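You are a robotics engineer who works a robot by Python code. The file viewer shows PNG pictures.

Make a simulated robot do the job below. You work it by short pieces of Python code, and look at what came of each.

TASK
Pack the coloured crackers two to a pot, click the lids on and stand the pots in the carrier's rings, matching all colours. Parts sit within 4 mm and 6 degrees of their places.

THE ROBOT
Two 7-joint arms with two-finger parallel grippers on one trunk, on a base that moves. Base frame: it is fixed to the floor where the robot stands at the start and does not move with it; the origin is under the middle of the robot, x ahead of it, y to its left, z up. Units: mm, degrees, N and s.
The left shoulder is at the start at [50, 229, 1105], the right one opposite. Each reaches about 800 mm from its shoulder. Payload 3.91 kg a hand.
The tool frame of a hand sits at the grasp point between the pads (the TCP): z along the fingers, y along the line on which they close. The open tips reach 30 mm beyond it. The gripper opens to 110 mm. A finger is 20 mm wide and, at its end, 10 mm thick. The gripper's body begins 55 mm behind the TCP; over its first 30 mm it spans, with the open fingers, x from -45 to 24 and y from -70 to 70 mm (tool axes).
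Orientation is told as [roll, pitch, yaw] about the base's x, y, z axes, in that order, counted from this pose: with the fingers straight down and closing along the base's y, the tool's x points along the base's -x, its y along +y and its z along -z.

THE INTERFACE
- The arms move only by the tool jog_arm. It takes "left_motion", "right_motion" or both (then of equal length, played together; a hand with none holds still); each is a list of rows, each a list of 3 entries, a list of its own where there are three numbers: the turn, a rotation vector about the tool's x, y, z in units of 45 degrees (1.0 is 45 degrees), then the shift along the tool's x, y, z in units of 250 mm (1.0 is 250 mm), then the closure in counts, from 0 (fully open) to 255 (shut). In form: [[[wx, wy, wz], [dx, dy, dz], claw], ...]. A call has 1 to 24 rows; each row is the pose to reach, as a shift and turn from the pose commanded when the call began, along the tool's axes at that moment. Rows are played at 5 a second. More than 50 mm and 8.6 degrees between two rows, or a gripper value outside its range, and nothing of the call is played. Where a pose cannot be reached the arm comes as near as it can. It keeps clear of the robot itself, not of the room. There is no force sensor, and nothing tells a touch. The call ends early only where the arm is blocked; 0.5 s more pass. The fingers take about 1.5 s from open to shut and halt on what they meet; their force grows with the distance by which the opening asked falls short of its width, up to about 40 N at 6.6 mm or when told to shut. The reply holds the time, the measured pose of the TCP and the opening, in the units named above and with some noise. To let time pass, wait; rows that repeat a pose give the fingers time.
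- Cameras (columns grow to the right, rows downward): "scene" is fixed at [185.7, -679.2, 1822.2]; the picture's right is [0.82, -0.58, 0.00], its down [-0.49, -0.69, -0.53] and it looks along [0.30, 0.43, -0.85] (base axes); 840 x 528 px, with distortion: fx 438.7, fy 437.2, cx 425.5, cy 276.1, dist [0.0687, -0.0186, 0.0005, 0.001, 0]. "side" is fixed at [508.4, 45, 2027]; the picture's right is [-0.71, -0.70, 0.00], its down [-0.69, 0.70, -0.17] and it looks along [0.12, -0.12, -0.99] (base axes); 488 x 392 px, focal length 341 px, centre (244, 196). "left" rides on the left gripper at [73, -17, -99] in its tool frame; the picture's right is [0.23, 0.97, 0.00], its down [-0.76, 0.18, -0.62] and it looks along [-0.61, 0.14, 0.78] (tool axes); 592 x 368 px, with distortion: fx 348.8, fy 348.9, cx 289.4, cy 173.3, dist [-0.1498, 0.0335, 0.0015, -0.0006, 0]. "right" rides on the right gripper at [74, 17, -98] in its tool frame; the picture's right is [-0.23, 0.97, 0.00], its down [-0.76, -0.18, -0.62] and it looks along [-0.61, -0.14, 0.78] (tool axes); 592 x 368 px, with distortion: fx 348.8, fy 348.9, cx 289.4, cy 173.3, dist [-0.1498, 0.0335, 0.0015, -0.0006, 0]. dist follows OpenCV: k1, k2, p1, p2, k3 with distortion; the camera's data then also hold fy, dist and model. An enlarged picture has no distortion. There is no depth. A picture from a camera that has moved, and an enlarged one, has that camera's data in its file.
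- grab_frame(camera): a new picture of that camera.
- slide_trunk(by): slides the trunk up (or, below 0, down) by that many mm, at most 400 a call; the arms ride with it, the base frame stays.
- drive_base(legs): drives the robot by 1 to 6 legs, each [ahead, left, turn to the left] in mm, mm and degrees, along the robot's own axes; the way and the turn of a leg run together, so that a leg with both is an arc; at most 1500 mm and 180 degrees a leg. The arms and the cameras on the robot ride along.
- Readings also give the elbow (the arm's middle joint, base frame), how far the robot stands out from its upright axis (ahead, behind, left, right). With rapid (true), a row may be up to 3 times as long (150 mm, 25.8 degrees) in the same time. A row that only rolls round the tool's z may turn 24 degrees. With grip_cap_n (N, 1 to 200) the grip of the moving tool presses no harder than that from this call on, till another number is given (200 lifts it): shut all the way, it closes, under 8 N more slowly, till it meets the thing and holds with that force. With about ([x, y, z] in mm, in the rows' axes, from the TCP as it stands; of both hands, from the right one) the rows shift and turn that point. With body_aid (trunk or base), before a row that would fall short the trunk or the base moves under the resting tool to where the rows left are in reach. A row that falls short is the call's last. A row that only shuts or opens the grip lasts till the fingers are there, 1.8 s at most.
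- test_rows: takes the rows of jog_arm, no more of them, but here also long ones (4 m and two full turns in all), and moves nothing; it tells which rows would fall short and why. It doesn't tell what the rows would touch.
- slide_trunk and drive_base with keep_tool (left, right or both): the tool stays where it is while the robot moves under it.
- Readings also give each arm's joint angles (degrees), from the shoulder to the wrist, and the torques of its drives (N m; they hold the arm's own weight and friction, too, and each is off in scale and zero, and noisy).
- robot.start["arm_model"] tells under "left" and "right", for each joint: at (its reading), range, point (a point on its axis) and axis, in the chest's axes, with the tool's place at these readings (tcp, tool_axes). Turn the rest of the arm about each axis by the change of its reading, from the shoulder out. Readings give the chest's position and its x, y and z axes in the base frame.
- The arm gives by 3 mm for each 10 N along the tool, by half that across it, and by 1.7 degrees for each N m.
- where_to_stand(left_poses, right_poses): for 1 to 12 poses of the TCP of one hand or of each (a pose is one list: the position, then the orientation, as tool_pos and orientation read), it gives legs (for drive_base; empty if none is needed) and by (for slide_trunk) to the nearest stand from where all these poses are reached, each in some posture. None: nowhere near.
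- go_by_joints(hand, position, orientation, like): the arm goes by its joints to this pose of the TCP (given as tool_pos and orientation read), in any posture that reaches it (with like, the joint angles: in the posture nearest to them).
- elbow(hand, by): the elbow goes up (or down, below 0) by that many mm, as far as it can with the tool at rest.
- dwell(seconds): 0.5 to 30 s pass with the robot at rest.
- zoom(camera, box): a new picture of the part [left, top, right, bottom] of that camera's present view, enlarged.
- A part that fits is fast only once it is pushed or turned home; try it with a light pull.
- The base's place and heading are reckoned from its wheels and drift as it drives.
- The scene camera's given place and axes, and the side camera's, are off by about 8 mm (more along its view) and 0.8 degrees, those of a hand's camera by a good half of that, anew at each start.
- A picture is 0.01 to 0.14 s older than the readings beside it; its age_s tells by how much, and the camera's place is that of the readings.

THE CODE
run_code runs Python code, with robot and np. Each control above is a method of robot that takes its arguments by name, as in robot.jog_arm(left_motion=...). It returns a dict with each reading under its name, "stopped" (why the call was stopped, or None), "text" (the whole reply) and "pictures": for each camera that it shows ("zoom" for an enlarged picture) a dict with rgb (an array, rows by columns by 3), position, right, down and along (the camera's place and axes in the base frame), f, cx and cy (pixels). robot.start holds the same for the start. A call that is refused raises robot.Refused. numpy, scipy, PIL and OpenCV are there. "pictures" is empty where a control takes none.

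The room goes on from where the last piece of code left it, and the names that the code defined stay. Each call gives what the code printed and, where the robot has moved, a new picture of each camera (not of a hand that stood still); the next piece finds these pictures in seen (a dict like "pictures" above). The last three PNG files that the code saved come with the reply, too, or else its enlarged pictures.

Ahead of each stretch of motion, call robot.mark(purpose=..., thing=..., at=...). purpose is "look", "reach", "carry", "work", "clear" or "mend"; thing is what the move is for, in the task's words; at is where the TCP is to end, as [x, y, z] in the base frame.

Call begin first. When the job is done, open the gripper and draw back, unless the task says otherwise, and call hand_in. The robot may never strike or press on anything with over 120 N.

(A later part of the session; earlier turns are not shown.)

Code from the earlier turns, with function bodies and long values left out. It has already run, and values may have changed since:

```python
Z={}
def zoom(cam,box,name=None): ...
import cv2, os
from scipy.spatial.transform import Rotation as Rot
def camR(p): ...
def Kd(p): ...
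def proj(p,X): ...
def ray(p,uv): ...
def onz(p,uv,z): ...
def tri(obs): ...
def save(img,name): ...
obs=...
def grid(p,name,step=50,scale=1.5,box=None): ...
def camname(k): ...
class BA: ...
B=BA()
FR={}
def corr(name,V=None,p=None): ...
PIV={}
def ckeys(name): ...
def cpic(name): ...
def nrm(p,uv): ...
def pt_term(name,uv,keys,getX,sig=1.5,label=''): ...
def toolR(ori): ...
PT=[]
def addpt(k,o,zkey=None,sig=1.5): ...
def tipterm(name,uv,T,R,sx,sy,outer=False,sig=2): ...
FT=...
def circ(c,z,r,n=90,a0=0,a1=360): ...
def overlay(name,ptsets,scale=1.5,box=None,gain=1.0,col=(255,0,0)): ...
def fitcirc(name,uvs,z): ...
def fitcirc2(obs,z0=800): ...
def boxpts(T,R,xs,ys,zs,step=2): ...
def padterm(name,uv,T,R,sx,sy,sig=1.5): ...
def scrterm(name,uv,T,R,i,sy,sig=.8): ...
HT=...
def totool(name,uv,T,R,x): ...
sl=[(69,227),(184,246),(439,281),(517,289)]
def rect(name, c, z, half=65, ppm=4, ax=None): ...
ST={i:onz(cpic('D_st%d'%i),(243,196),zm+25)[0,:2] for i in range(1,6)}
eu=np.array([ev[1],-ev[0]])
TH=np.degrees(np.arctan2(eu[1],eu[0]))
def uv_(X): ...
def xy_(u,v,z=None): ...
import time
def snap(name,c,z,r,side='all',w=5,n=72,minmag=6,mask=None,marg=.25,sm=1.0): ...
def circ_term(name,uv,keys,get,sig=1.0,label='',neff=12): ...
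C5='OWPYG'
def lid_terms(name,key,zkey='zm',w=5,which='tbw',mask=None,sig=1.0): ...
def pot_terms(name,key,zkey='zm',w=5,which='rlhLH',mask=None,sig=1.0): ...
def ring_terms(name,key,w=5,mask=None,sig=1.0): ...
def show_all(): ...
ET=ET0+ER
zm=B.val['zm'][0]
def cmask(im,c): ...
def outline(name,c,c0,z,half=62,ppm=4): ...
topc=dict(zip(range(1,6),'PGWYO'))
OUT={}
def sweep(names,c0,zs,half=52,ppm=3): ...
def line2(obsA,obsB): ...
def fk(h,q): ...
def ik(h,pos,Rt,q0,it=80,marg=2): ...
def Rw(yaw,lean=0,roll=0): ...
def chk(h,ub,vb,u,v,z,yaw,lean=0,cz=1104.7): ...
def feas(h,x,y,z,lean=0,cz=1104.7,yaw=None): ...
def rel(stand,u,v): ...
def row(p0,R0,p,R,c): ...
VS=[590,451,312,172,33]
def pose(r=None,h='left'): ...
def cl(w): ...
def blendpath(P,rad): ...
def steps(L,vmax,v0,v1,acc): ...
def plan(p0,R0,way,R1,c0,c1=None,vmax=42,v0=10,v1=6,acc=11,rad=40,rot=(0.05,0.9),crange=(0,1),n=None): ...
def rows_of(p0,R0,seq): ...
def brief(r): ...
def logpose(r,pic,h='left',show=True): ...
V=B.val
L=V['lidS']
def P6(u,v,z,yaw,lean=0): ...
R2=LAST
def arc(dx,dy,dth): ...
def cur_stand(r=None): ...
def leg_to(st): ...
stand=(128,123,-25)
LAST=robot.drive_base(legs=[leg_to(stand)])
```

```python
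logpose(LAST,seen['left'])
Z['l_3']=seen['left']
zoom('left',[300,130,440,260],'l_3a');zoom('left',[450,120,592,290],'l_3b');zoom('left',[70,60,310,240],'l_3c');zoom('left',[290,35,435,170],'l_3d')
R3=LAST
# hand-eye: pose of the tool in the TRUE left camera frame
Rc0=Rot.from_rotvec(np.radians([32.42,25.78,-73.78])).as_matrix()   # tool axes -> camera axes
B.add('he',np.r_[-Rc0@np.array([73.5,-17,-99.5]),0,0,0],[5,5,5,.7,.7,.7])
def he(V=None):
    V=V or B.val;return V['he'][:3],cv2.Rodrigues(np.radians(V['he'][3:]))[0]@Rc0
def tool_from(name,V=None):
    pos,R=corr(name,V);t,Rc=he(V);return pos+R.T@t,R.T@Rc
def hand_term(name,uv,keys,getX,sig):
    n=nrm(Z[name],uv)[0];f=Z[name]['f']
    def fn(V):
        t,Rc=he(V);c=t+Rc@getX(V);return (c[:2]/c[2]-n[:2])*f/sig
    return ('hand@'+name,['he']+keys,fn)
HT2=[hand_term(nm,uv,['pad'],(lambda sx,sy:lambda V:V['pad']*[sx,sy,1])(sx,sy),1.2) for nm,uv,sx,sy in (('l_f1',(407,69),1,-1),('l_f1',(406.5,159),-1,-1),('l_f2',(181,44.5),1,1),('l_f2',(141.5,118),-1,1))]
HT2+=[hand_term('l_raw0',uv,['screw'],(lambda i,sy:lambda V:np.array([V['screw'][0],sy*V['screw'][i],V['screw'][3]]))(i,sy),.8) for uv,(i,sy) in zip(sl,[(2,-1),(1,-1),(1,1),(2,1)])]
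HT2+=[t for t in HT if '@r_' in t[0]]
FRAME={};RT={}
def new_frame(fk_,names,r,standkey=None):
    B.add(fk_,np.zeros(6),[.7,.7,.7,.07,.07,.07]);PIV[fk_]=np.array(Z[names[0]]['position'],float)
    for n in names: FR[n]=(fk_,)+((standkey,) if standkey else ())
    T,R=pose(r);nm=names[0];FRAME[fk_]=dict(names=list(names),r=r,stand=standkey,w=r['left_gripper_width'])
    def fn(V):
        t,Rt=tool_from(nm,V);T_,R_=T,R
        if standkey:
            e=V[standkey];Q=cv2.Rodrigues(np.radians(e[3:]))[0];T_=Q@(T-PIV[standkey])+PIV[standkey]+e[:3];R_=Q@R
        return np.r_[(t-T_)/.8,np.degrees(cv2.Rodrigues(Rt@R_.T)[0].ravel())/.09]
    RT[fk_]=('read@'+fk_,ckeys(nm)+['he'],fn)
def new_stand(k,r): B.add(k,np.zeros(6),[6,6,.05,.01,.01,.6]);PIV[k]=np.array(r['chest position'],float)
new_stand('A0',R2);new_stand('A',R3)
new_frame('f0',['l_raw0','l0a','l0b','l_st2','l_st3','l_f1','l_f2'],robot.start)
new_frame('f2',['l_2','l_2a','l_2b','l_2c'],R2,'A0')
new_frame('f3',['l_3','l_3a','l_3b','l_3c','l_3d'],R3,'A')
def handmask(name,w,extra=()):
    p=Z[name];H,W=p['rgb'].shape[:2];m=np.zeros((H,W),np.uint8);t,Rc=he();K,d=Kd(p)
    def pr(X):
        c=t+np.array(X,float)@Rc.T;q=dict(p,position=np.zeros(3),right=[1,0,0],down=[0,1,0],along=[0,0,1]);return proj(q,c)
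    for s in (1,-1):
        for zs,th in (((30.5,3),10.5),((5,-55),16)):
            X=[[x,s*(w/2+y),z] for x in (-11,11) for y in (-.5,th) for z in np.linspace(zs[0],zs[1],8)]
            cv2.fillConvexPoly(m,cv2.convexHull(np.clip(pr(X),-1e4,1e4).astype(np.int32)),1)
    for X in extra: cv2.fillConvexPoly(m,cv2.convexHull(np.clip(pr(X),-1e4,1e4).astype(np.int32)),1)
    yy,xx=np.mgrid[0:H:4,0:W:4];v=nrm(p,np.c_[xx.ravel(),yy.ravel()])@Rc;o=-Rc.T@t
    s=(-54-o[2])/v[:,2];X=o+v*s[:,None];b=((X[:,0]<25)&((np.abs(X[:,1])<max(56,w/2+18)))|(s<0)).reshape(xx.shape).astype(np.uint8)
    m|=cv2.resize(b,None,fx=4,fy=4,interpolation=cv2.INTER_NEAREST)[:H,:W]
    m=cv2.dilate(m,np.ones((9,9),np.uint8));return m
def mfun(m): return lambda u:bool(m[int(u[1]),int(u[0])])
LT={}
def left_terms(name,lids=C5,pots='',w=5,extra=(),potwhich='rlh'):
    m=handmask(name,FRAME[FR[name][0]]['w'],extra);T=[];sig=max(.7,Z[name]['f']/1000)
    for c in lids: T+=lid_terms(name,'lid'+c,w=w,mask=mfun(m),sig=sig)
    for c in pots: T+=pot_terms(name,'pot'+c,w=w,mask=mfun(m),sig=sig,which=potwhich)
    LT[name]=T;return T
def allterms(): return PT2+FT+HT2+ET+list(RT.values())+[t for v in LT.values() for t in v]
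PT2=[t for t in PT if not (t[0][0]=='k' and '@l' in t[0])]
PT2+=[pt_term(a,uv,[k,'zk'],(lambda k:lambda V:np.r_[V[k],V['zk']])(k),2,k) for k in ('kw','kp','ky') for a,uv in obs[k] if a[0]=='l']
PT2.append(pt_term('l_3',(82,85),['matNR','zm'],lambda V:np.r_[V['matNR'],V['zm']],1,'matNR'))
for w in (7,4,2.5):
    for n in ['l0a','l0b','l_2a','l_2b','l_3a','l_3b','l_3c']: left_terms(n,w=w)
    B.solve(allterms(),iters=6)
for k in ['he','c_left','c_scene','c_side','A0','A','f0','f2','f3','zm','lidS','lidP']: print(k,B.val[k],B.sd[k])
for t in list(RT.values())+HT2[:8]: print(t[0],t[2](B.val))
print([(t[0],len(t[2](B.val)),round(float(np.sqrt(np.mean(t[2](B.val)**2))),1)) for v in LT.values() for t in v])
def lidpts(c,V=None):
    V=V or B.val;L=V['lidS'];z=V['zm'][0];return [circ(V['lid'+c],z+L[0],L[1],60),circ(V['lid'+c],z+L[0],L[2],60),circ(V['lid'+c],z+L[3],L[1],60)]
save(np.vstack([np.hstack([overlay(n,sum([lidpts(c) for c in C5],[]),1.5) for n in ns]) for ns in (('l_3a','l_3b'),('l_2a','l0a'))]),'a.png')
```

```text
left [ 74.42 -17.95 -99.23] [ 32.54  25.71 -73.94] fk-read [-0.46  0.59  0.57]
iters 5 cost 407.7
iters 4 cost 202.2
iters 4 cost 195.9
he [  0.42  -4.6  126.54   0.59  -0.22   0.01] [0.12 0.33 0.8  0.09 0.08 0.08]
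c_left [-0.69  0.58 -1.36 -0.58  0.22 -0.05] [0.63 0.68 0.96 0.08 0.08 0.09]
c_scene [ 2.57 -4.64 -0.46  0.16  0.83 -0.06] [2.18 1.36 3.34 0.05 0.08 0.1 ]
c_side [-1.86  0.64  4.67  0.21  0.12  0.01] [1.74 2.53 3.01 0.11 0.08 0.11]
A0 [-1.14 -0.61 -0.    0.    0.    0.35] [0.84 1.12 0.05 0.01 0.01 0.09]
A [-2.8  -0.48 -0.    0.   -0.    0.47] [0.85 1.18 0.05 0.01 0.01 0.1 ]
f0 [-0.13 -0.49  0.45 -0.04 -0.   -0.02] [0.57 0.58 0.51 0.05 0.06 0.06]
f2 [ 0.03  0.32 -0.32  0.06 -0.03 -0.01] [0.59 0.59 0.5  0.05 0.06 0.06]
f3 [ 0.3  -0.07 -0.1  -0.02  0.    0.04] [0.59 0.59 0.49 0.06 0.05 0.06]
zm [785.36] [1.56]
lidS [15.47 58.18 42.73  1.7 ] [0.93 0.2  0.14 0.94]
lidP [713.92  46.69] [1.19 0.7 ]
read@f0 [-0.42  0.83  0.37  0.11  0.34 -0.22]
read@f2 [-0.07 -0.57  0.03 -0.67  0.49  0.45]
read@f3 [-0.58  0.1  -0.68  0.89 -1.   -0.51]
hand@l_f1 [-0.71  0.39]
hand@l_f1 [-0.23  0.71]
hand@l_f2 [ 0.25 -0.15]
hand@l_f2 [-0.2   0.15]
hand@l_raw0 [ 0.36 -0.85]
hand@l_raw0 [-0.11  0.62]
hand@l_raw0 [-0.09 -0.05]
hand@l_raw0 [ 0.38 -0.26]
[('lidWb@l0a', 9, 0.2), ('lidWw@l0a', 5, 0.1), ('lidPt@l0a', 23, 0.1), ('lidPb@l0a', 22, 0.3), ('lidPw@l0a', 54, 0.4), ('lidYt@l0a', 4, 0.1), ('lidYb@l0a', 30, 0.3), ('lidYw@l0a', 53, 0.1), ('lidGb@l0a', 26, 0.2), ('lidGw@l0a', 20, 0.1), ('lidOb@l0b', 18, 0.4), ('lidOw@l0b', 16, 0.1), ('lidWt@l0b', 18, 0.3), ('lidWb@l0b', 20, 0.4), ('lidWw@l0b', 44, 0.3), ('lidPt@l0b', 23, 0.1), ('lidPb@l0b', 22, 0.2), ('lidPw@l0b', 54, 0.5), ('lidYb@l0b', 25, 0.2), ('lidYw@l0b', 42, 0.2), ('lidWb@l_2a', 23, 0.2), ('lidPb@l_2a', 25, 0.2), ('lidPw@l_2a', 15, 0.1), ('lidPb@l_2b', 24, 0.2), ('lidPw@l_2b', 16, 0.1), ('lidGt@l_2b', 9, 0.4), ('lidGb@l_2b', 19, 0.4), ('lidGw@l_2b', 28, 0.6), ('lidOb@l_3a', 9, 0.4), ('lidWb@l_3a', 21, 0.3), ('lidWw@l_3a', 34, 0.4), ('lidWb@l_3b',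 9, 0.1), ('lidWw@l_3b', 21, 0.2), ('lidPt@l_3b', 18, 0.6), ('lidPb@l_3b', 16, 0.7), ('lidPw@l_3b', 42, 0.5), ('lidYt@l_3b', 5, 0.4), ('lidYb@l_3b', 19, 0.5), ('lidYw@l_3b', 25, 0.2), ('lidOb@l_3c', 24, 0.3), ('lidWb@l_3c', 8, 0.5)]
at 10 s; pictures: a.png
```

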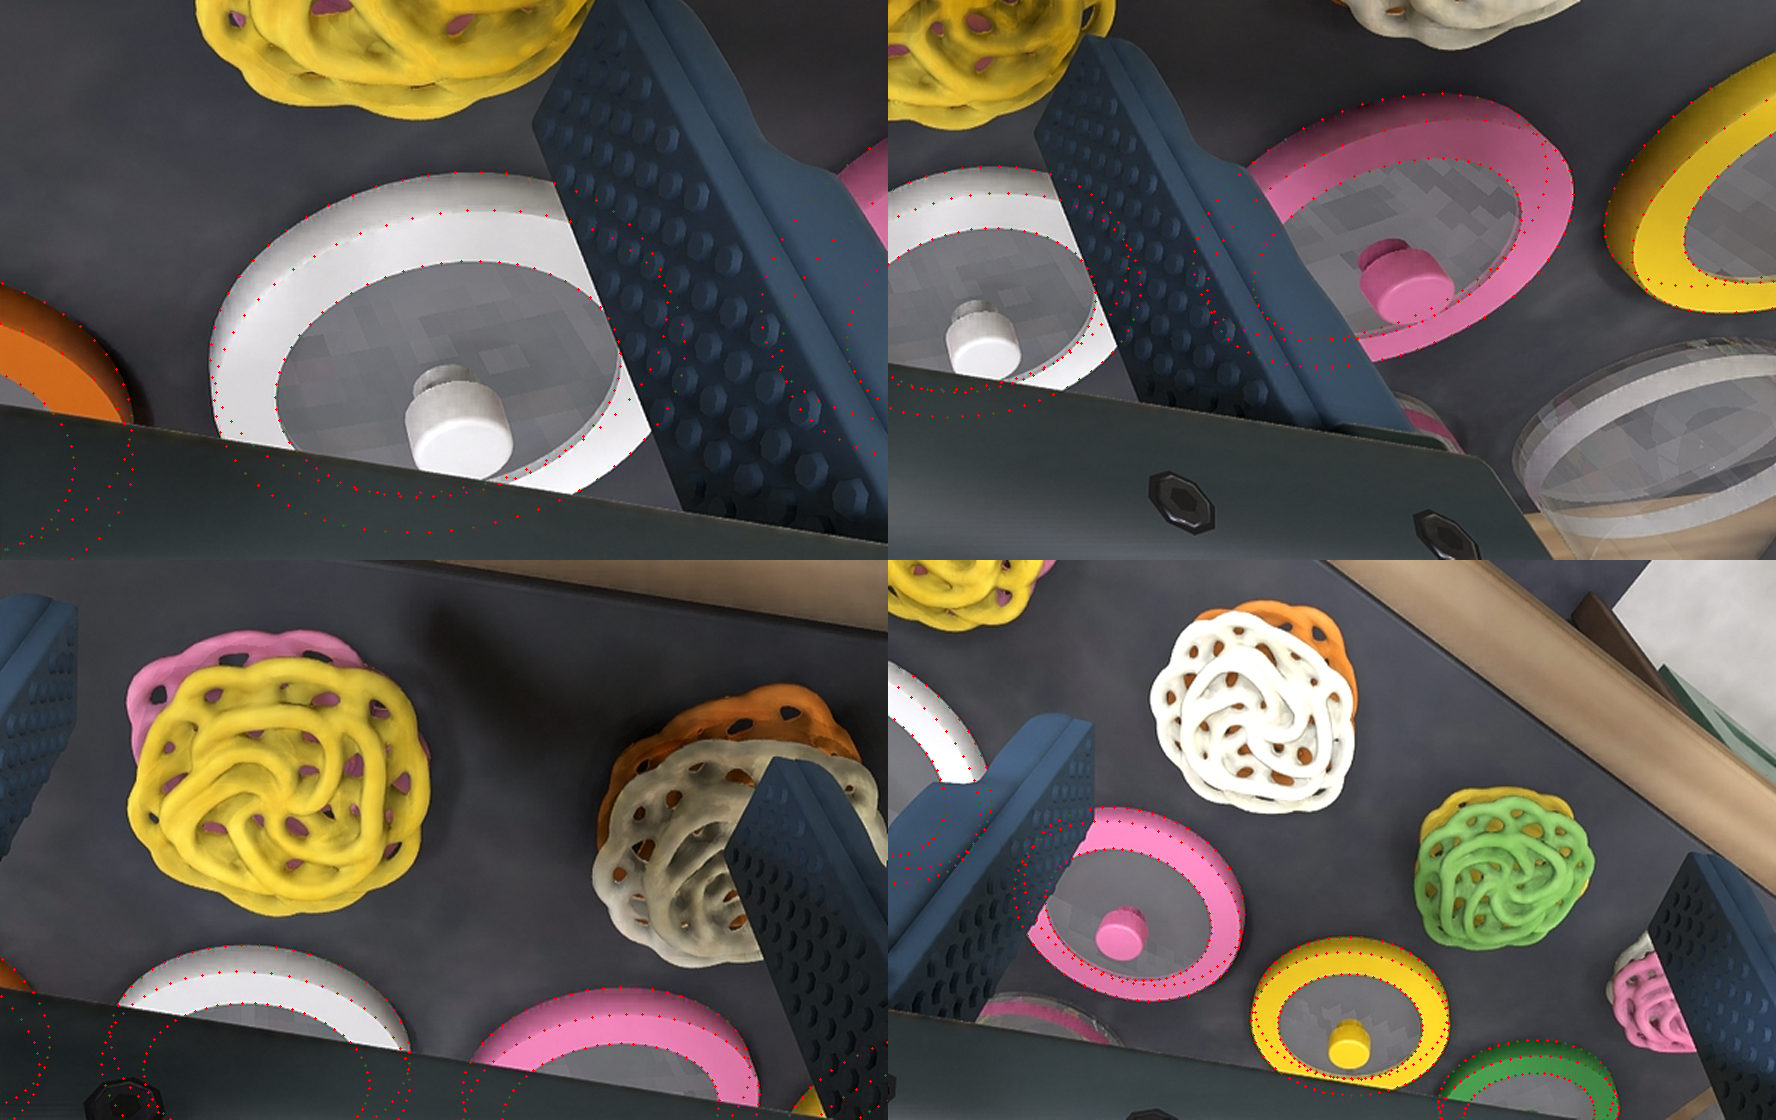

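```python
V=B.val;zm=V['zm'][0]
print('lid top',zm+V['lidS'][0],'lid bottom',zm+V['lidS'][3],'knob top',V['zk'],'rim',zm+V['potS'][0],'band',zm+V['potS'][2:4],'ring top',V['zc']+V['ringS'][0],V['zc'])
for i in range(1,6): 
    P,c,A=outline('D_st%d'%i,topc[i],ST[i],813.5);OUT[i]=(P,c);print(i,c,uv_(c))
for names in (['l_3d','l_2a','S_st4'],['l_3d','D_st4','S_st4']):
    hz,q=sweep(names,OUT[4][1],np.arange(800,832,.25))
    n=hz.shape[0];g=(np.arange(n)+.5)/3-52;rr=np.hypot(g[:,None],g[None])
    print([(r,round(float(np.median(hz[(rr>=r)&(rr<r+4)])),1),round(float(np.percentile(hz[(rr>=r)&(rr<r+4)],90)),1)) for r in range(16,48,4)])
def widths(P,c,yaws):
    out=[]
    for a in yaws:
        d=np.array([-np.sin(np.radians(a+TH)),np.cos(np.radians(a+TH))]);n=np.array([d[1],-d[0]]);Q=P-c;k=np.abs(Q@n)<10;s=Q[k]@d
        out.append((a,round(float(np.ptp(s)),1),round(float(s.max()+s.min())/2,1)))
    return out
print(widths(*OUT[4],range(-50,15,5)))
ims=[rect(n,OUT[4][1],813.5,60,4,eu) for n in ('D_st4','l_3d','l_2a')]
save(np.hstack(ims),'a.png')
SK='A'
def m2r(X,R=None):
    e=B.val[SK];Q=cv2.Rodrigues(np.radians(e[3:]))[0];Y=Q.T@(np.array(X,float)-PIV[SK]-e[:3])+PIV[SK]
    return Y if R is None else (Y,Q.T@R)
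def r2m(X,R=None):
    e=B.val[SK];Q=cv2.Rodrigues(np.radians(e[3:]))[0];Y=Q@(np.array(X,float)-PIV[SK])+PIV[SK]+e[:3]
    return Y if R is None else (Y,Q@R)
def RT_(yaw,lean=0): return Rw(yaw+TH,lean)    # map-frame tool rotation from a yaw counted from the table
def eul(R): 
    e=Rot.from_matrix(R@np.diag([-1.,1,-1])).as_euler('xyz',degrees=True);e[2]-=TH;return e
CMD=list(tool_from('l_3'));CMDc=cl(104)
print(CMD[0],uv_(CMD[0]),eul(CMD[1]))
```

```text
lid top 800.8338510303536 lid bottom 787.0638535401646 knob top [820.7] rim 839.5857785652407 band [798.54 808.58] ring top [797.33] [784.77]
1 [690.43 354.91] [[505.94 588.79]]
2 [639.89 225.97] [[507.69 450.31]]
3 [588.13  99.06] [[507.53 313.25]]
4 [534.28 -28.94] [[505.84 174.4 ]]
5 [ 480.13 -159.09] [[504.69  33.44]]
[(16, 818.8, 819.8), (20, 819.8, 821.0), (24, 820.2, 821.2), (28, 819.5, 821.2), (32, 817.5, 822.5), (36, 813.2, 817.8), (40, 812.2, 814.0), (44, 811.8, 813.2)]
[(16, 818.5, 819.8), (20, 819.5, 820.0), (24, 819.8, 820.8), (28, 819.2, 821.0), (32, 816.5, 821.0), (36, 812.8, 815.2), (40, 811.8, 813.5), (44, 811.5, 813.2)]
[(-50, 86.5, -0.3), (-45, 85.7, -0.4), (-40, 85.6, 0.2), (-35, 85.4, 0.9), (-30, 85.6, 1.0), (-25, 85.8, 1.2), (-20, 85.6, 1.2), (-15, 84.8, 1.2), (-10, 84.3, 1.0), (-5, 85.6, -0.3), (0, 86.3, -1.4), (5, 87.5, -1.8), (10, 88.5, -1.8)]
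[452.67 -48.24 949.66] [[437.51 125.78 949.66]] [  0.32   0.1  -25.16]
at 10 s; pictures: a.png
```

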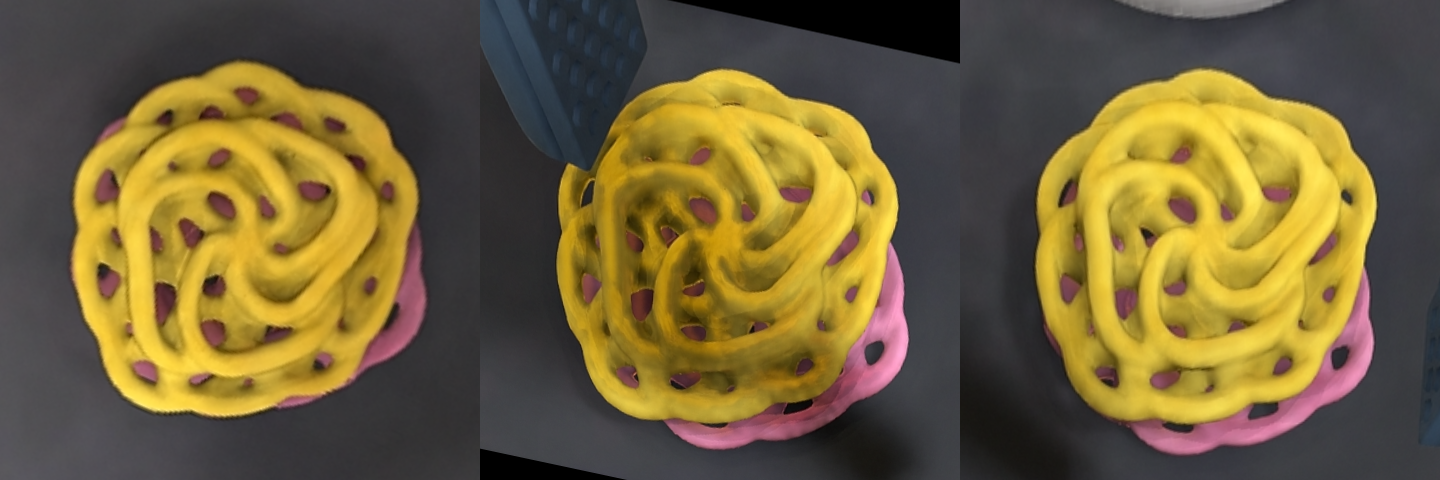

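```python
def play(seq,test=True,**kw):
    global LAST,CMD,CMDc
    assert len(seq)<=24,len(seq)
    rows=rows_of(CMD[0],CMD[1],seq)
    if test:
        t=robot.test_rows(left_motion=rows)['text']
        if 'every row is in reach' not in t: print('TEST:',t);raise RuntimeError('not in reach')
    LAST=robot.jog_arm(left_motion=rows,**kw)
    CMD=[np.array(seq[-1][0]),np.array(seq[-1][1])];CMDc=seq[-1][2]
    T,R=r2m(*pose())
    print('t',LAST['time_s'],'stopped',LAST['stopped'],'rows',len(seq),'uvz',uv_(T)[0],'read-cmd',T-CMD[0],'eul',eul(R),'w',LAST['left_gripper_width'],'q',LAST['left_joint angles'])
    if 'short' in LAST['text'] or 'blocked' in LAST['text']: print(LAST['text'].split('\n')[-1])
    return LAST
def path(way,R1=None,c1=None,**kw): return plan(CMD[0],CMD[1],way,CMD[1] if R1 is None else R1,CMDc,c1,**kw)
def hold(c,n=1): return [(CMD[0],CMD[1],c)]*n
def mark(purpose,thing,at): robot.mark(purpose=purpose,thing=thing,at=[float(a) for a in m2r(at)])
NF=[3]
def shot(boxes=()):
    NF[0]+=1;n='l_%d'%NF[0];Z[n]=robot.grab_frame(camera='left')['pictures']['left'];names=[n]
    for b,s in zip(boxes,'abcdefgh'): zoom('left',list(b),n+s);names.append(n+s)
    new_frame('f%d'%NF[0],names,LAST,SK);logpose(LAST,Z[n],show=False);return names
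R=RT_(-12);c=OUT[4][1]+R[:2,1]*1.0
tgt=np.r_[c,846.5]
mark('reach','yellow cracker',tgt)
play(path([np.r_[c,895],tgt],R,cl(102),rad=35,v1=5,acc=8,rot=(0,.7)))
N4=shot([(120,0,460,215),(0,0,200,200),(420,60,592,280)])
```

```text
t 12.0 stopped None rows 8 uvz [504.26 174.04 846.1 ] read-cmd [-2.16 -0.57 -0.4 ] eul [  0.2    0.1  -12.11] w 102.8 q [76.4, 60.5, -91.1, 132.9, -103.7, 85.3, -93.8]
at 12 s; pictures: scene, left, side, 133_zoom.png, 134_zoom.png, 135_zoom.png
```

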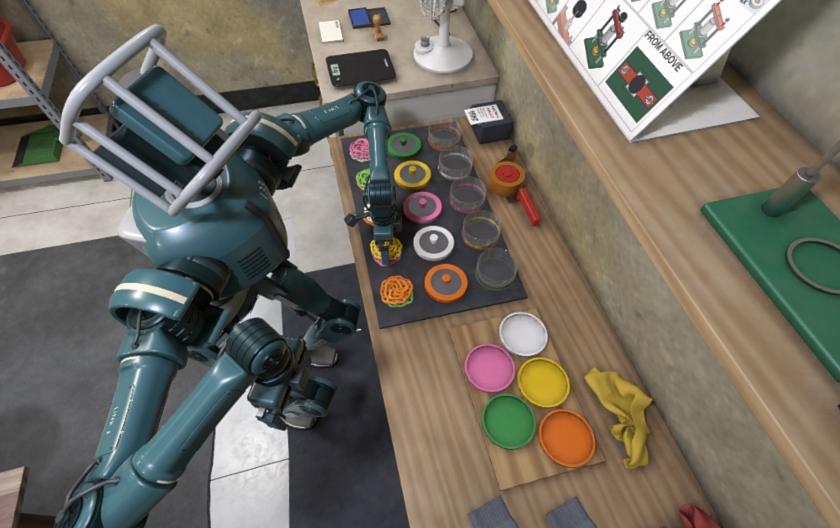

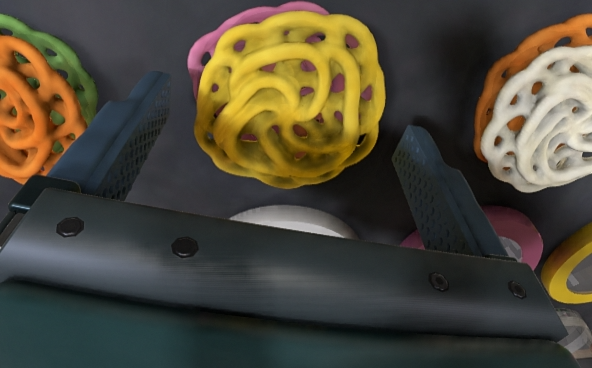

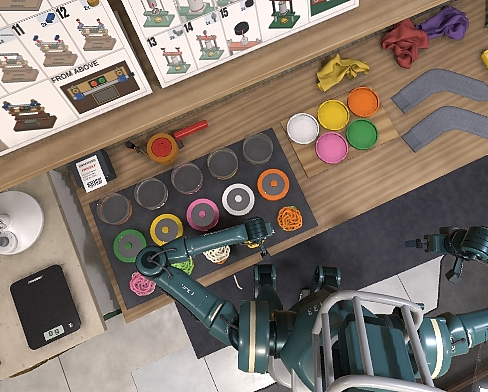

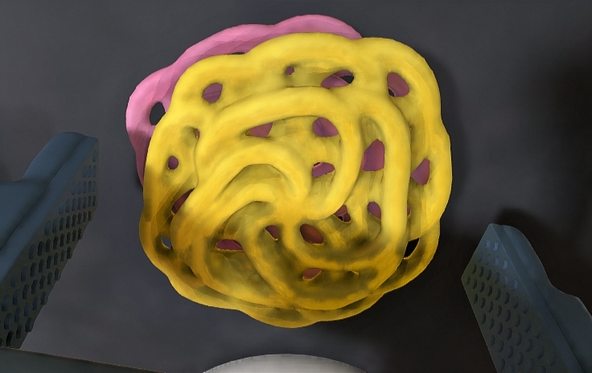

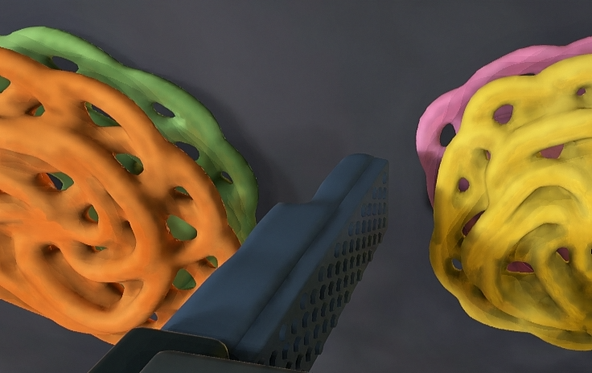

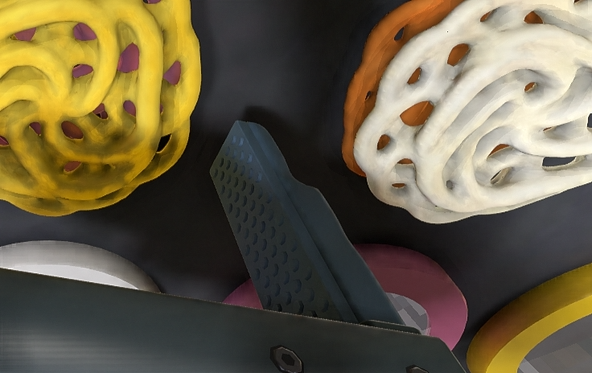

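```python
def localize(names,lids=C5,pots='',ws=(7,4,2.5),extra=(),full=False,potwhich='rlh',more=()):
    fk_=FR[names[0]][0]
    for w in ws:
        T=[]
        for n in names[1:]: T+=left_terms(n,lids,pots,w,extra,potwhich)
        if full: B.solve(allterms()+list(more),iters=5,verbose=False)
        else: B.solve(T+[RT[fk_]]+list(more),iters=6,verbose=False,fixed=[k for k in B.val if k!=fk_])
    t,R=tool_from(names[0])
    print('located',uv_(t)[0],'minus cmd (u,v,z)',uv_(t-CMD[0])[0],'eul',eul(R),'f',B.val[fk_],'sd',B.sd[fk_][:3])
    print('  ',[(x[0],len(x[2](B.val)),round(float(np.sqrt(np.mean(x[2](B.val)**2))),1)) for x in T])
    return t,R
t,R=localize(N4,full=True)
for k in ['he','A','zm']: print(k,B.val[k],B.sd[k])
hz,q=sweep(['l_3d','l_2a','l_4a'],OUT[4][1],np.arange(800,832,.25))
print([(r,round(float(np.median(hz[(rr>=r)&(rr<r+4)])),1),round(float(np.percentile(hz[(rr>=r)&(rr<r+4)],90)),1)) for r in range(16,48,4)])
save(np.hstack([rect(n,OUT[4][1],812,60,4,eu) for n in ('D_st4','l_3d','l_4a')]),'a.png')
```

```text
located [505.91 173.72 846.25] minus cmd (u,v,z) [-0.14 -1.65 -0.25] eul [  0.25   0.1  -12.06] f [ 0.27 -0.17  0.04 -0.06  0.01 -0.02] sd [0.48 0.49 0.47]
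   [('lidWb@l_4a', 10, 0.2), ('lidWb@l_4c', 14, 0.1), ('lidPb@l_4c', 8, 0.4), ('lidPw@l_4c', 6, 0.4), ('lidYb@l_4c', 10, 0.4), ('lidYw@l_4c', 7, 0.4)]
he [  0.44  -4.61 126.56   0.57  -0.25   0.01] [0.11 0.33 0.8  0.08 0.08 0.08]
A [-2.12 -1.06 -0.    0.   -0.    0.48] [0.76 1.04 0.05 0.01 0.01 0.09]
zm [785.47] [1.43]
[(16, 818.0, 819.8), (20, 818.0, 820.2), (24, 818.8, 824.2), (28, 819.0, 822.0), (32, 816.8, 820.2), (36, 812.2, 817.5), (40, 811.5, 814.5), (44, 811.5, 817.2)]
at 12 s; pictures: a.png
```

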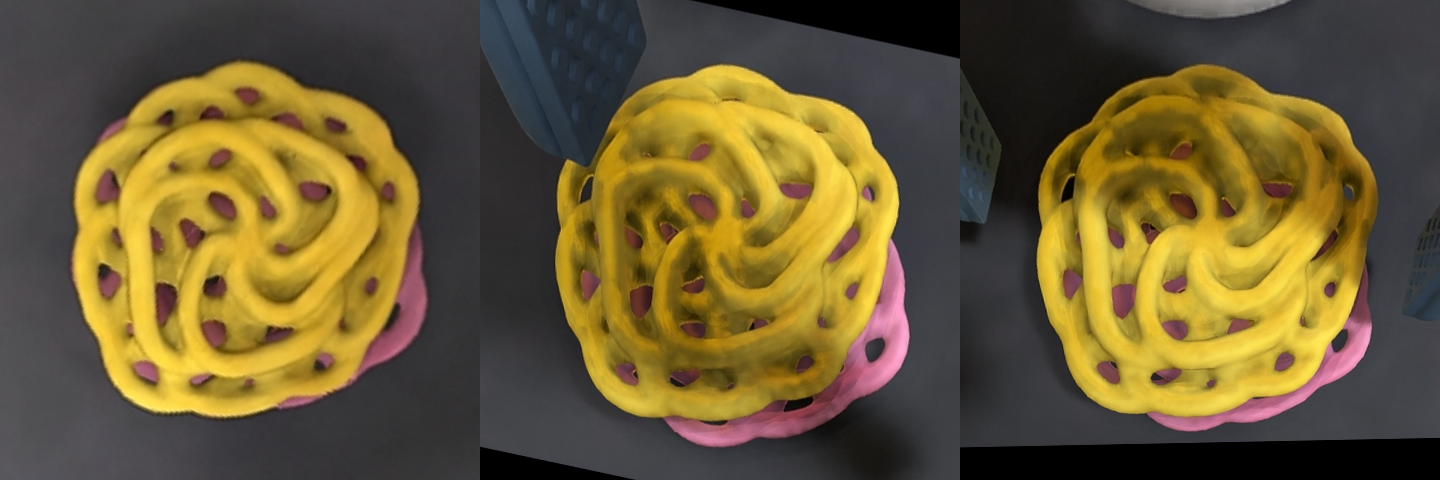

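```python
CMD=[t,R]
play(hold(255),grip_cap_n=4)
N5=shot([(120,0,460,215)])
zoom('scene',[350,215,430,275],'s_g1')
```

```text
t 14.1 stopped None rows 1 uvz [504.93 174.52 848.4 ] read-cmd [-0.61  1.11  2.15] eul [  0.2  -0.  -12.1] w 76.3 q [76.5, 60.5, -91.0, 133.0, -103.6, 85.4, -93.8]
at 14 s; pictures: scene, left, side, 140_zoom.png, 141_zoom.png
```

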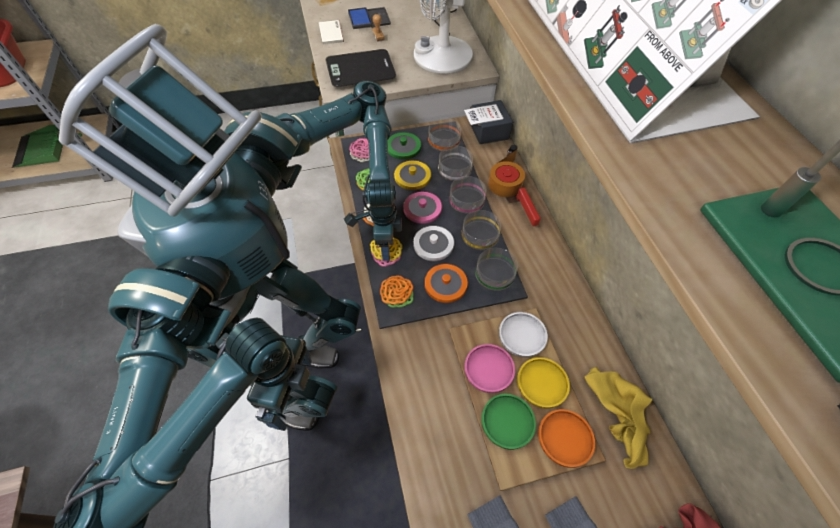

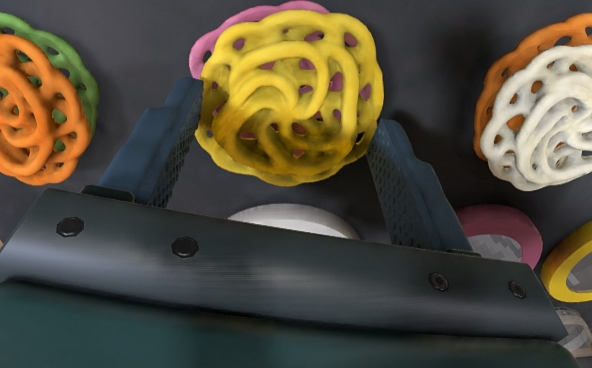

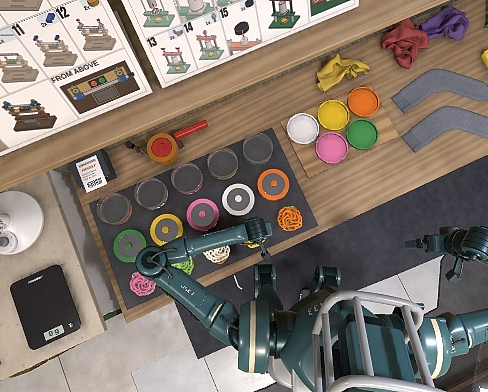

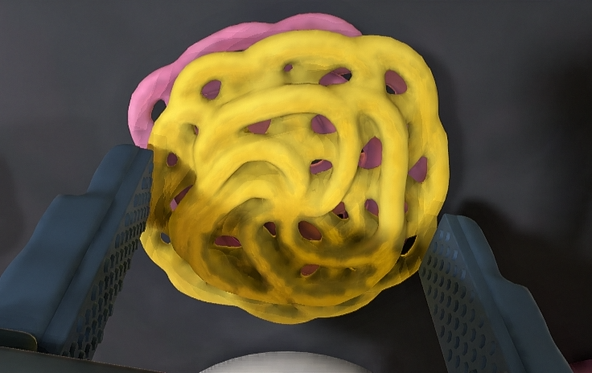

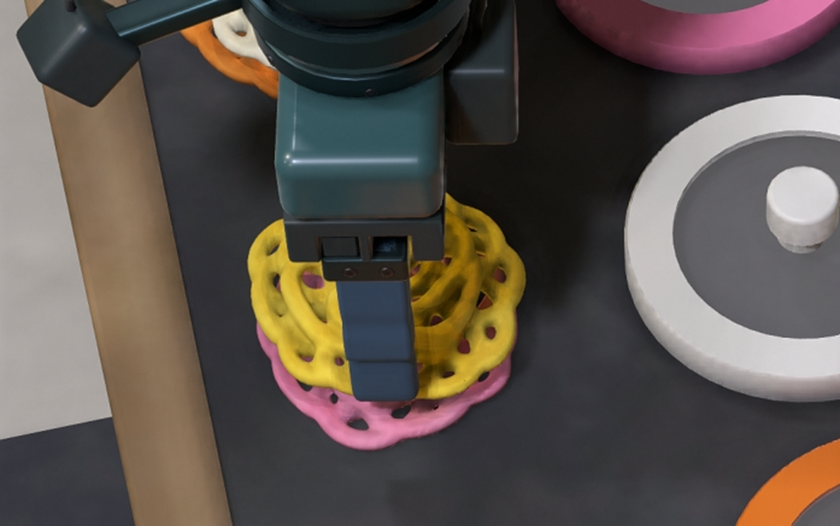

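```python
print(LAST['text'])
pz=zoom('left',[120,0,460,215])
print(np.abs(pz['rgb'].astype(float)-Z['l_5a']['rgb']).mean(),Z['l_4']['position'],Z['l_5']['position'],pz['position'])
def flow(a,b,box):
    x0,y0,x1,y1=box;A=cv2.cvtColor(a,cv2.COLOR_RGB2GRAY).astype(np.float32);Bb=cv2.cvtColor(b,cv2.COLOR_RGB2GRAY).astype(np.float32)
    hp=lambda x:cv2.GaussianBlur(x,(0,0),.8)-cv2.GaussianBlur(x,(0,0),3)
    A=hp(A);Bb=hp(Bb);m=10
    X0,Y0=max(0,x0-m),max(0,y0-m)
    r=cv2.matchTemplate(Bb[Y0:y1+m,X0:x1+m],A[y0:y1,x0:x1],cv2.TM_CCOEFF_NORMED);j,i=np.unravel_index(r.argmax(),r.shape)
    sub=lambda a,b,c:(a-c)/(2*(a-2*b+c))
    try: return np.array([i+X0-x0+sub(*r[j,i-1:i+2]),j+Y0-y0+sub(*r[j-1:j+2,i]),r.max()])
    except: return None
for nm,box in (('orange',(10,30,60,80)),('orange2',(8,130,45,165)),('white',(500,40,560,100)),('white2',(500,130,570,190)),('lidY',(545,230,585,295)),('pink',(185,20,215,60)),('yellow',(240,20,370,70)),('lidW',(235,200,350,222))):
    print(nm,flow(Z['l_4']['rgb'],Z['l_5']['rgb'],box))
for nm,box in (('pink',(125,70,165,135)),('pink2',(290,12,345,30)),('yel1',(190,70,240,110)),('yel2',(370,60,430,110)),('yel3',(290,150,390,250))):
    print(nm,flow(Z['l_4a']['rgb'],Z['l_5a']['rgb'],box))
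save(np.hstack([Z['l_4a']['rgb'],Z['l_5a']['rgb']]),'a.png')
zoom('left',[170,50,250,150]);zoom('left',[340,90,420,190])
```

```text
time_s: 14.1
left_tool_pos: [534.8, -30.5, 848.4]
left_orientation: [0.2, 0.0, -34.7]
left_gripper_width: 76.3
left_joint angles: [76.5, 60.5, -91.0, 133.0, -103.6, 85.4, -93.8]
left_joint torques: [6.92, 2.86, 5.08, 1.97, 0.43, -0.04, 0.49]
left_elbow: [671.6, 233.9, 1065.1]
right_tool_pos: [145.2, -345.7, 1060.9]
right_orientation: [-0.1, -0.1, -47.9]
right_gripper_width: 109.9
right_joint angles: [102.0, 75.6, -69.5, 131.6, -65.2, 111.3, -118.8]
right_joint torques: [6.12, -1.0, 4.79, -1.37, -0.06, -0.01, -0.04]
right_elbow: [-125.8, -392.8, 1134.4]
left joints allow a turn about the tool's z of: [80.0, -270.0]
trunk travel left (down, up): [-327.0, 176.0]
robot x, y, heading: [162.4, 67.4, -47.9]
stands out: [368.0, 295.0, 547.0, 590.0]
chest position: [165.3, 66.0, 1107.9]
chest axes: [[0.6715, -0.741, 0.0002], [0.741, 0.6715, 0.0001], [-0.0002, 0.0001, 1.0]]
1.602993744414656 [464.7  -4.2 946. ] [463.6  -4.4 947.5] [463.6  -4.4 947.5]
orange [ 2.21 -1.26  0.98]
orange2 [ 1.74 -1.67  0.98]
white [-0.42 -1.28  0.97]
white2 [-0.53 -1.3   0.94]
lidY [-0.38 -1.34  0.95]
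pink [ 1.19 -1.55  0.89]
yellow [-1.27 -1.5   0.94]
lidW [-0.98 -1.16  0.9 ]
pink [ 1.92 -2.8   0.69]
pink2 [ 0.86 -1.65  0.96]
yel1 [-1.38 -3.16  0.96]
yel2 [-2.24 -2.14  0.91]
yel3 [-2.28 -3.03  0.89]
at 14 s; pictures: a.png
```

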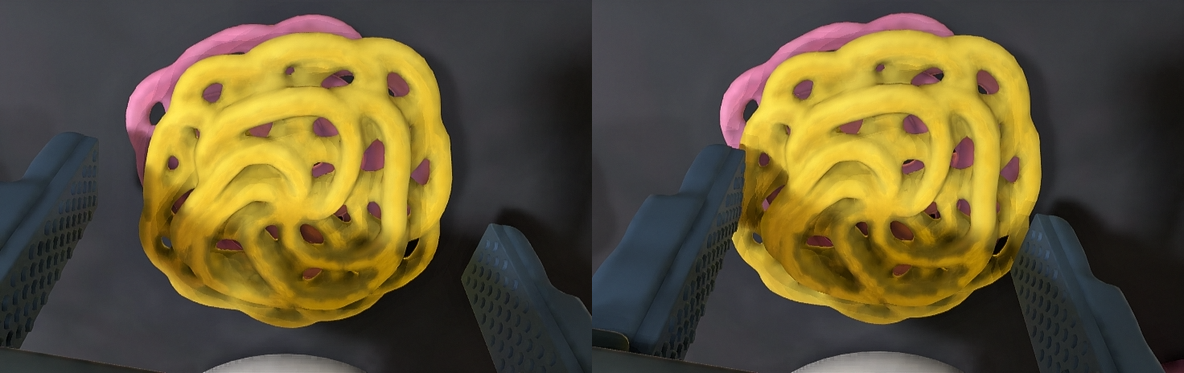

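```python
print(FRAME['f4']['r']['left_joint torques'],LAST['left_joint torques'])
tgt=CMD[0]+[0,0,7]
mark('carry','yellow cracker',tgt)
play(path([tgt],n=3))
print(LAST['left_joint torques'])
N6=shot([(120,0,460,215)])
for nm,box in (('pink',(125,70,165,135)),('yel1',(190,70,240,110)),('yel2',(370,60,430,110)),('yel3',(290,150,390,250))):
    print(nm,flow(Z['l_5a']['rgb'],Z['l_6a']['rgb'],box))
zoom('scene',[350,215,430,275],'s_g2')
```

```text
[7.64, 2.44, 5.92, 2.2, 0.36, -0.08, 0.55] [6.92, 2.86, 5.08, 1.97, 0.43, -0.04, 0.49]
t 15.2 stopped None rows 3 uvz [506.23 173.98 853.6 ] read-cmd [0.39 0.12 0.35] eul [  0.1  -0.  -12.1] w 65.6 q [77.1, 60.8, -90.4, 133.4, -102.6, 86.0, -93.8]
[7.65, 1.94, 6.04, 1.39, 0.36, -0.06, 0.62]
pink [ 2.59 -7.12  0.87]
yel1 [ 4.18 -8.27  0.95]
yel2 [-1.72 -6.9   0.87]
yel3 [-0.49 -9.44  0.84]
at 15 s; pictures: scene, left, side, 149_zoom.png, 150_zoom.png
```

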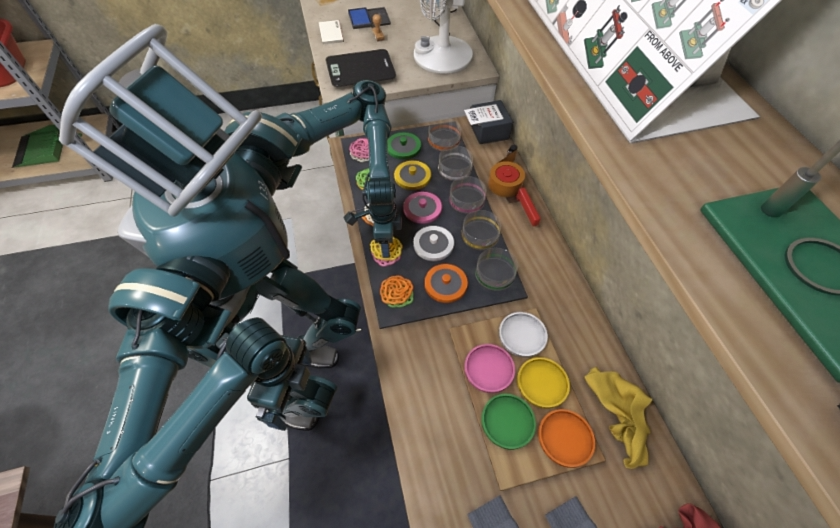

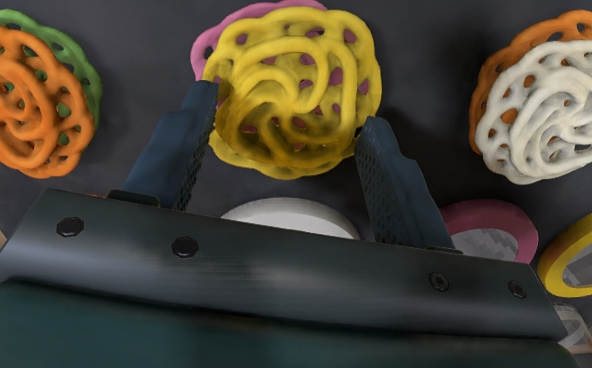

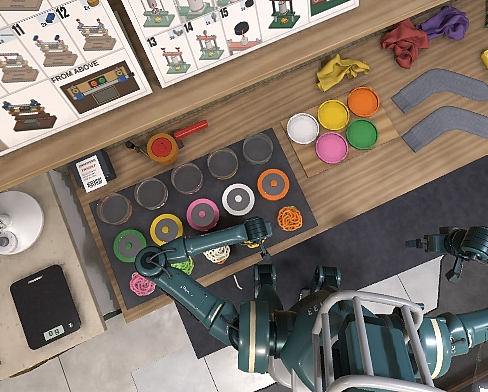

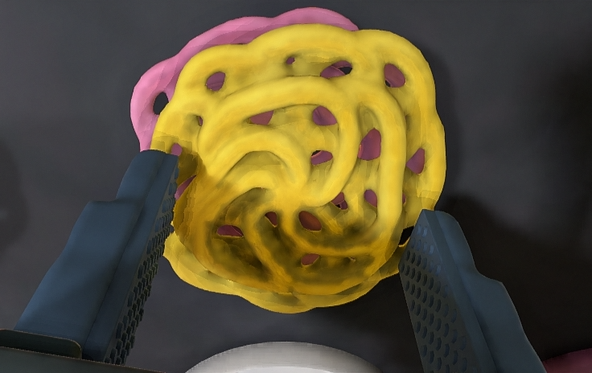

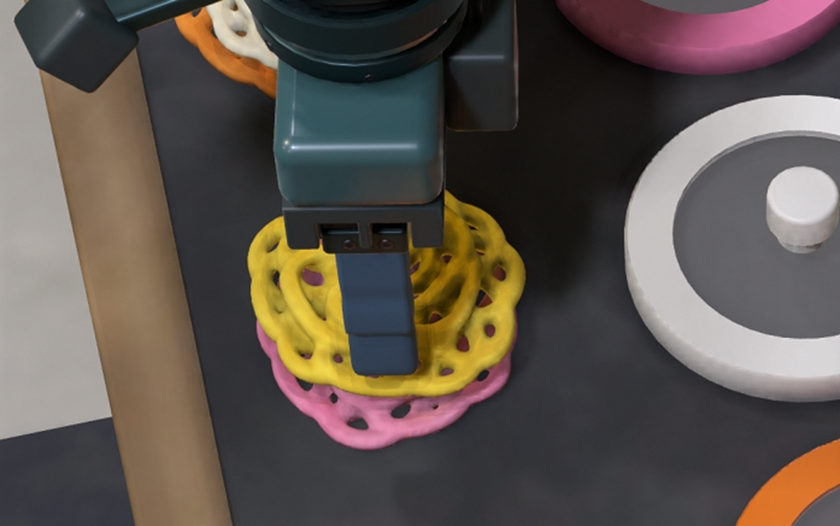

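```python
time.sleep(1.0)
r=robot.grab_frame(camera='left');print(r['text'],r['taken'])
a=Z['l_6']['rgb'];b=r['pictures']['left']['rgb']
print(flow(a,b,(150,100,190,130)),flow(a,b,(385,140,425,175)))
t6,R6=localize(N6)
```

```text
taken 
[-0.01  0.    0.95] [ 0.   -0.01  0.99]
located [506.13 174.15 853.12] minus cmd (u,v,z) [ 0.22  0.43 -0.13] eul [  0.18   0.04 -12.08] f [-0.07  0.43  0.05 -0.03  0.01  0.  ] sd [0.38 0.32 0.42]
   [('lidWb@l_6a', 16, 0.1)]
at 15 s; pictures: none, as the robot has not moved
```

```python
CMD=[t6,R6]
R=RT_(-12);c=OUT[4][1]+R[:2,1]*0.2
tgt=np.r_[c,838.3]
mark('mend','yellow cracker',tgt)
play(hold(cl(94)),grip_cap_n=30)
seq=path([tgt],R,n=3)
play(seq+[(seq[-1][0],seq[-1][1],255)],grip_cap_n=5)
N7=shot([(120,0,460,215),(420,60,592,280)])
zoom('scene',[350,215,430,275],'s_g3')
t7,R7=localize(N7)
```

```text
t 16.0 stopped None rows 1 uvz [506.23 173.98 853.8 ] read-cmd [ 0.03 -0.2   0.68] eul [  0.1  -0.  -12.1] w 93.7 q [77.1, 60.8, -90.4, 133.4, -102.6, 86.0, -93.8]
t 18.4 stopped None rows 4 uvz [506.03 175.52 838.6 ] read-cmd [0.48 0.8  0.3 ] eul [ -0.3   0.1 -12.1] w 84.1 q [75.0, 61.0, -91.5, 132.7, -105.2, 84.0, -94.3]
located [505.81 174.98 838.12] minus cmd (u,v,z) [-0.07  0.38 -0.18] eul [ -0.33   0.05 -12.07] f [-0.24 -0.08 -0.69  0.02  0.04 -0.02] sd [0.35 0.3  0.3 ]
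   [('lidWb@l_7b', 10, 0.2), ('lidPb@l_7b', 10, 0.3), ('lidPw@l_7b', 7, 0.2), ('lidYb@l_7b', 13, 0.4), ('lidYw@l_7b', 5, 0.4)]
at 18 s; pictures: scene, left, side, 158_zoom.png, 159_zoom.png, 160_zoom.png
```

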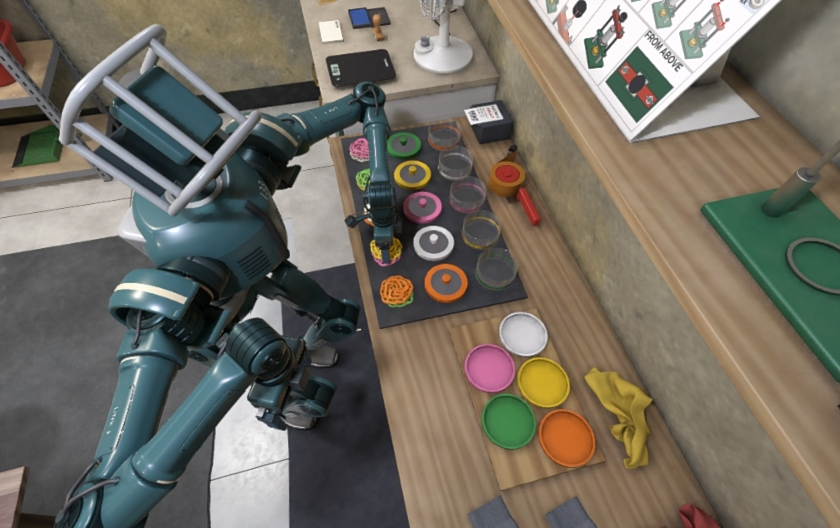

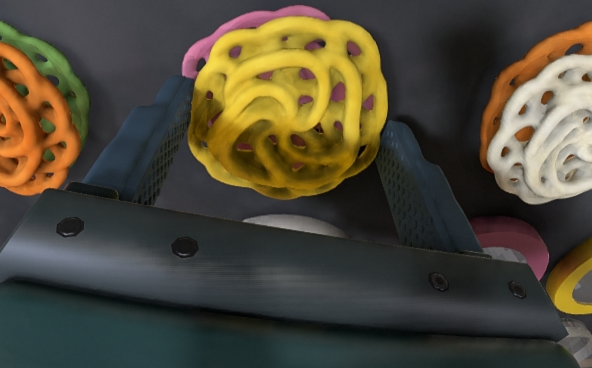

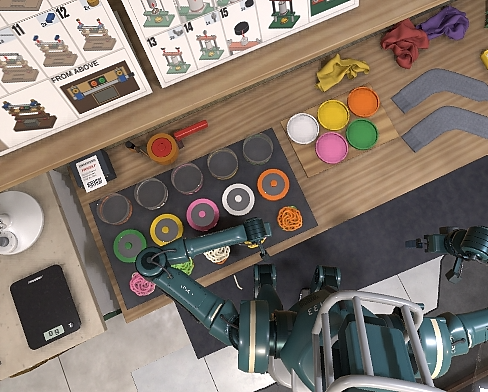

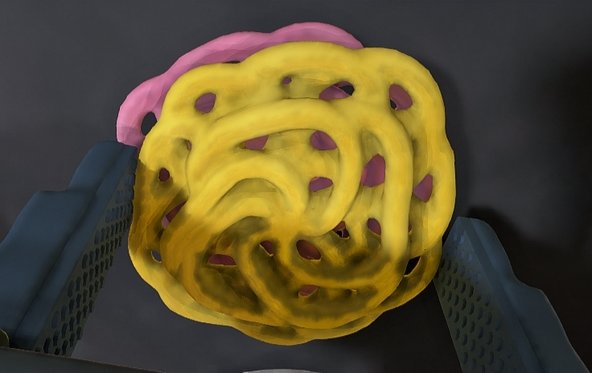

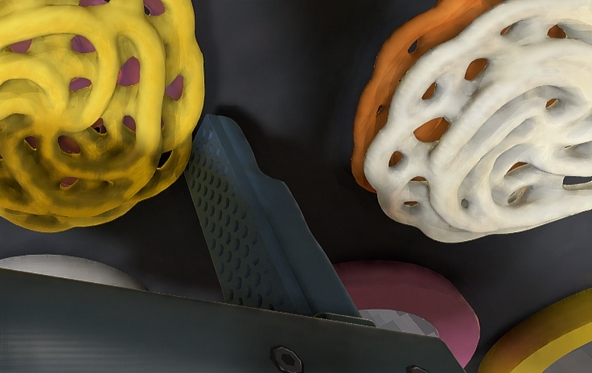

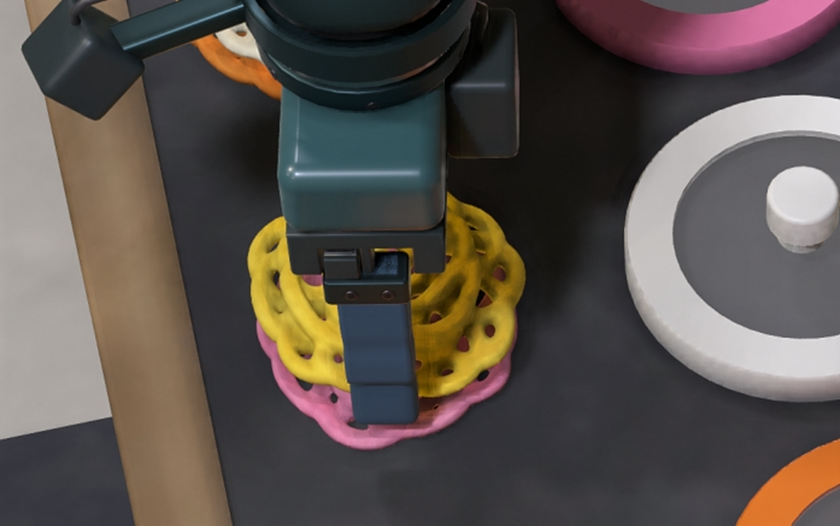

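```python
CMD=[t7,CMD[1]]
R=RT_(-12)
V=B.val;pc=V['potY'].copy()
tgt=np.r_[pc,888]
mark('carry','yellow cracker',np.r_[pc,871.5])
p0=CMD[0]
play(path([p0+[0,0,45],np.r_[p0[:2]*.4+pc*.6,902],tgt],R,rad=[30,60],v0=7,v1=8,acc=9,vmax=38))
N8=shot([(120,0,460,215),(420,40,592,260),(0,0,200,200)])
zoom('scene',[430,180,540,270],'s_p1')
```

```text
t 21.1 stopped None rows 12 uvz [786.08 171.75 889.6 ] read-cmd [ 0.56 -1.24  1.6 ] eul [ -0.4   0.1 -12.1] w 84.1 q [84.2, 43.0, -85.5, 65.5, -93.7, 88.6, -144.4]
at 21 s; pictures: scene, left, side, 166_zoom.png, 167_zoom.png, 168_zoom.png
```

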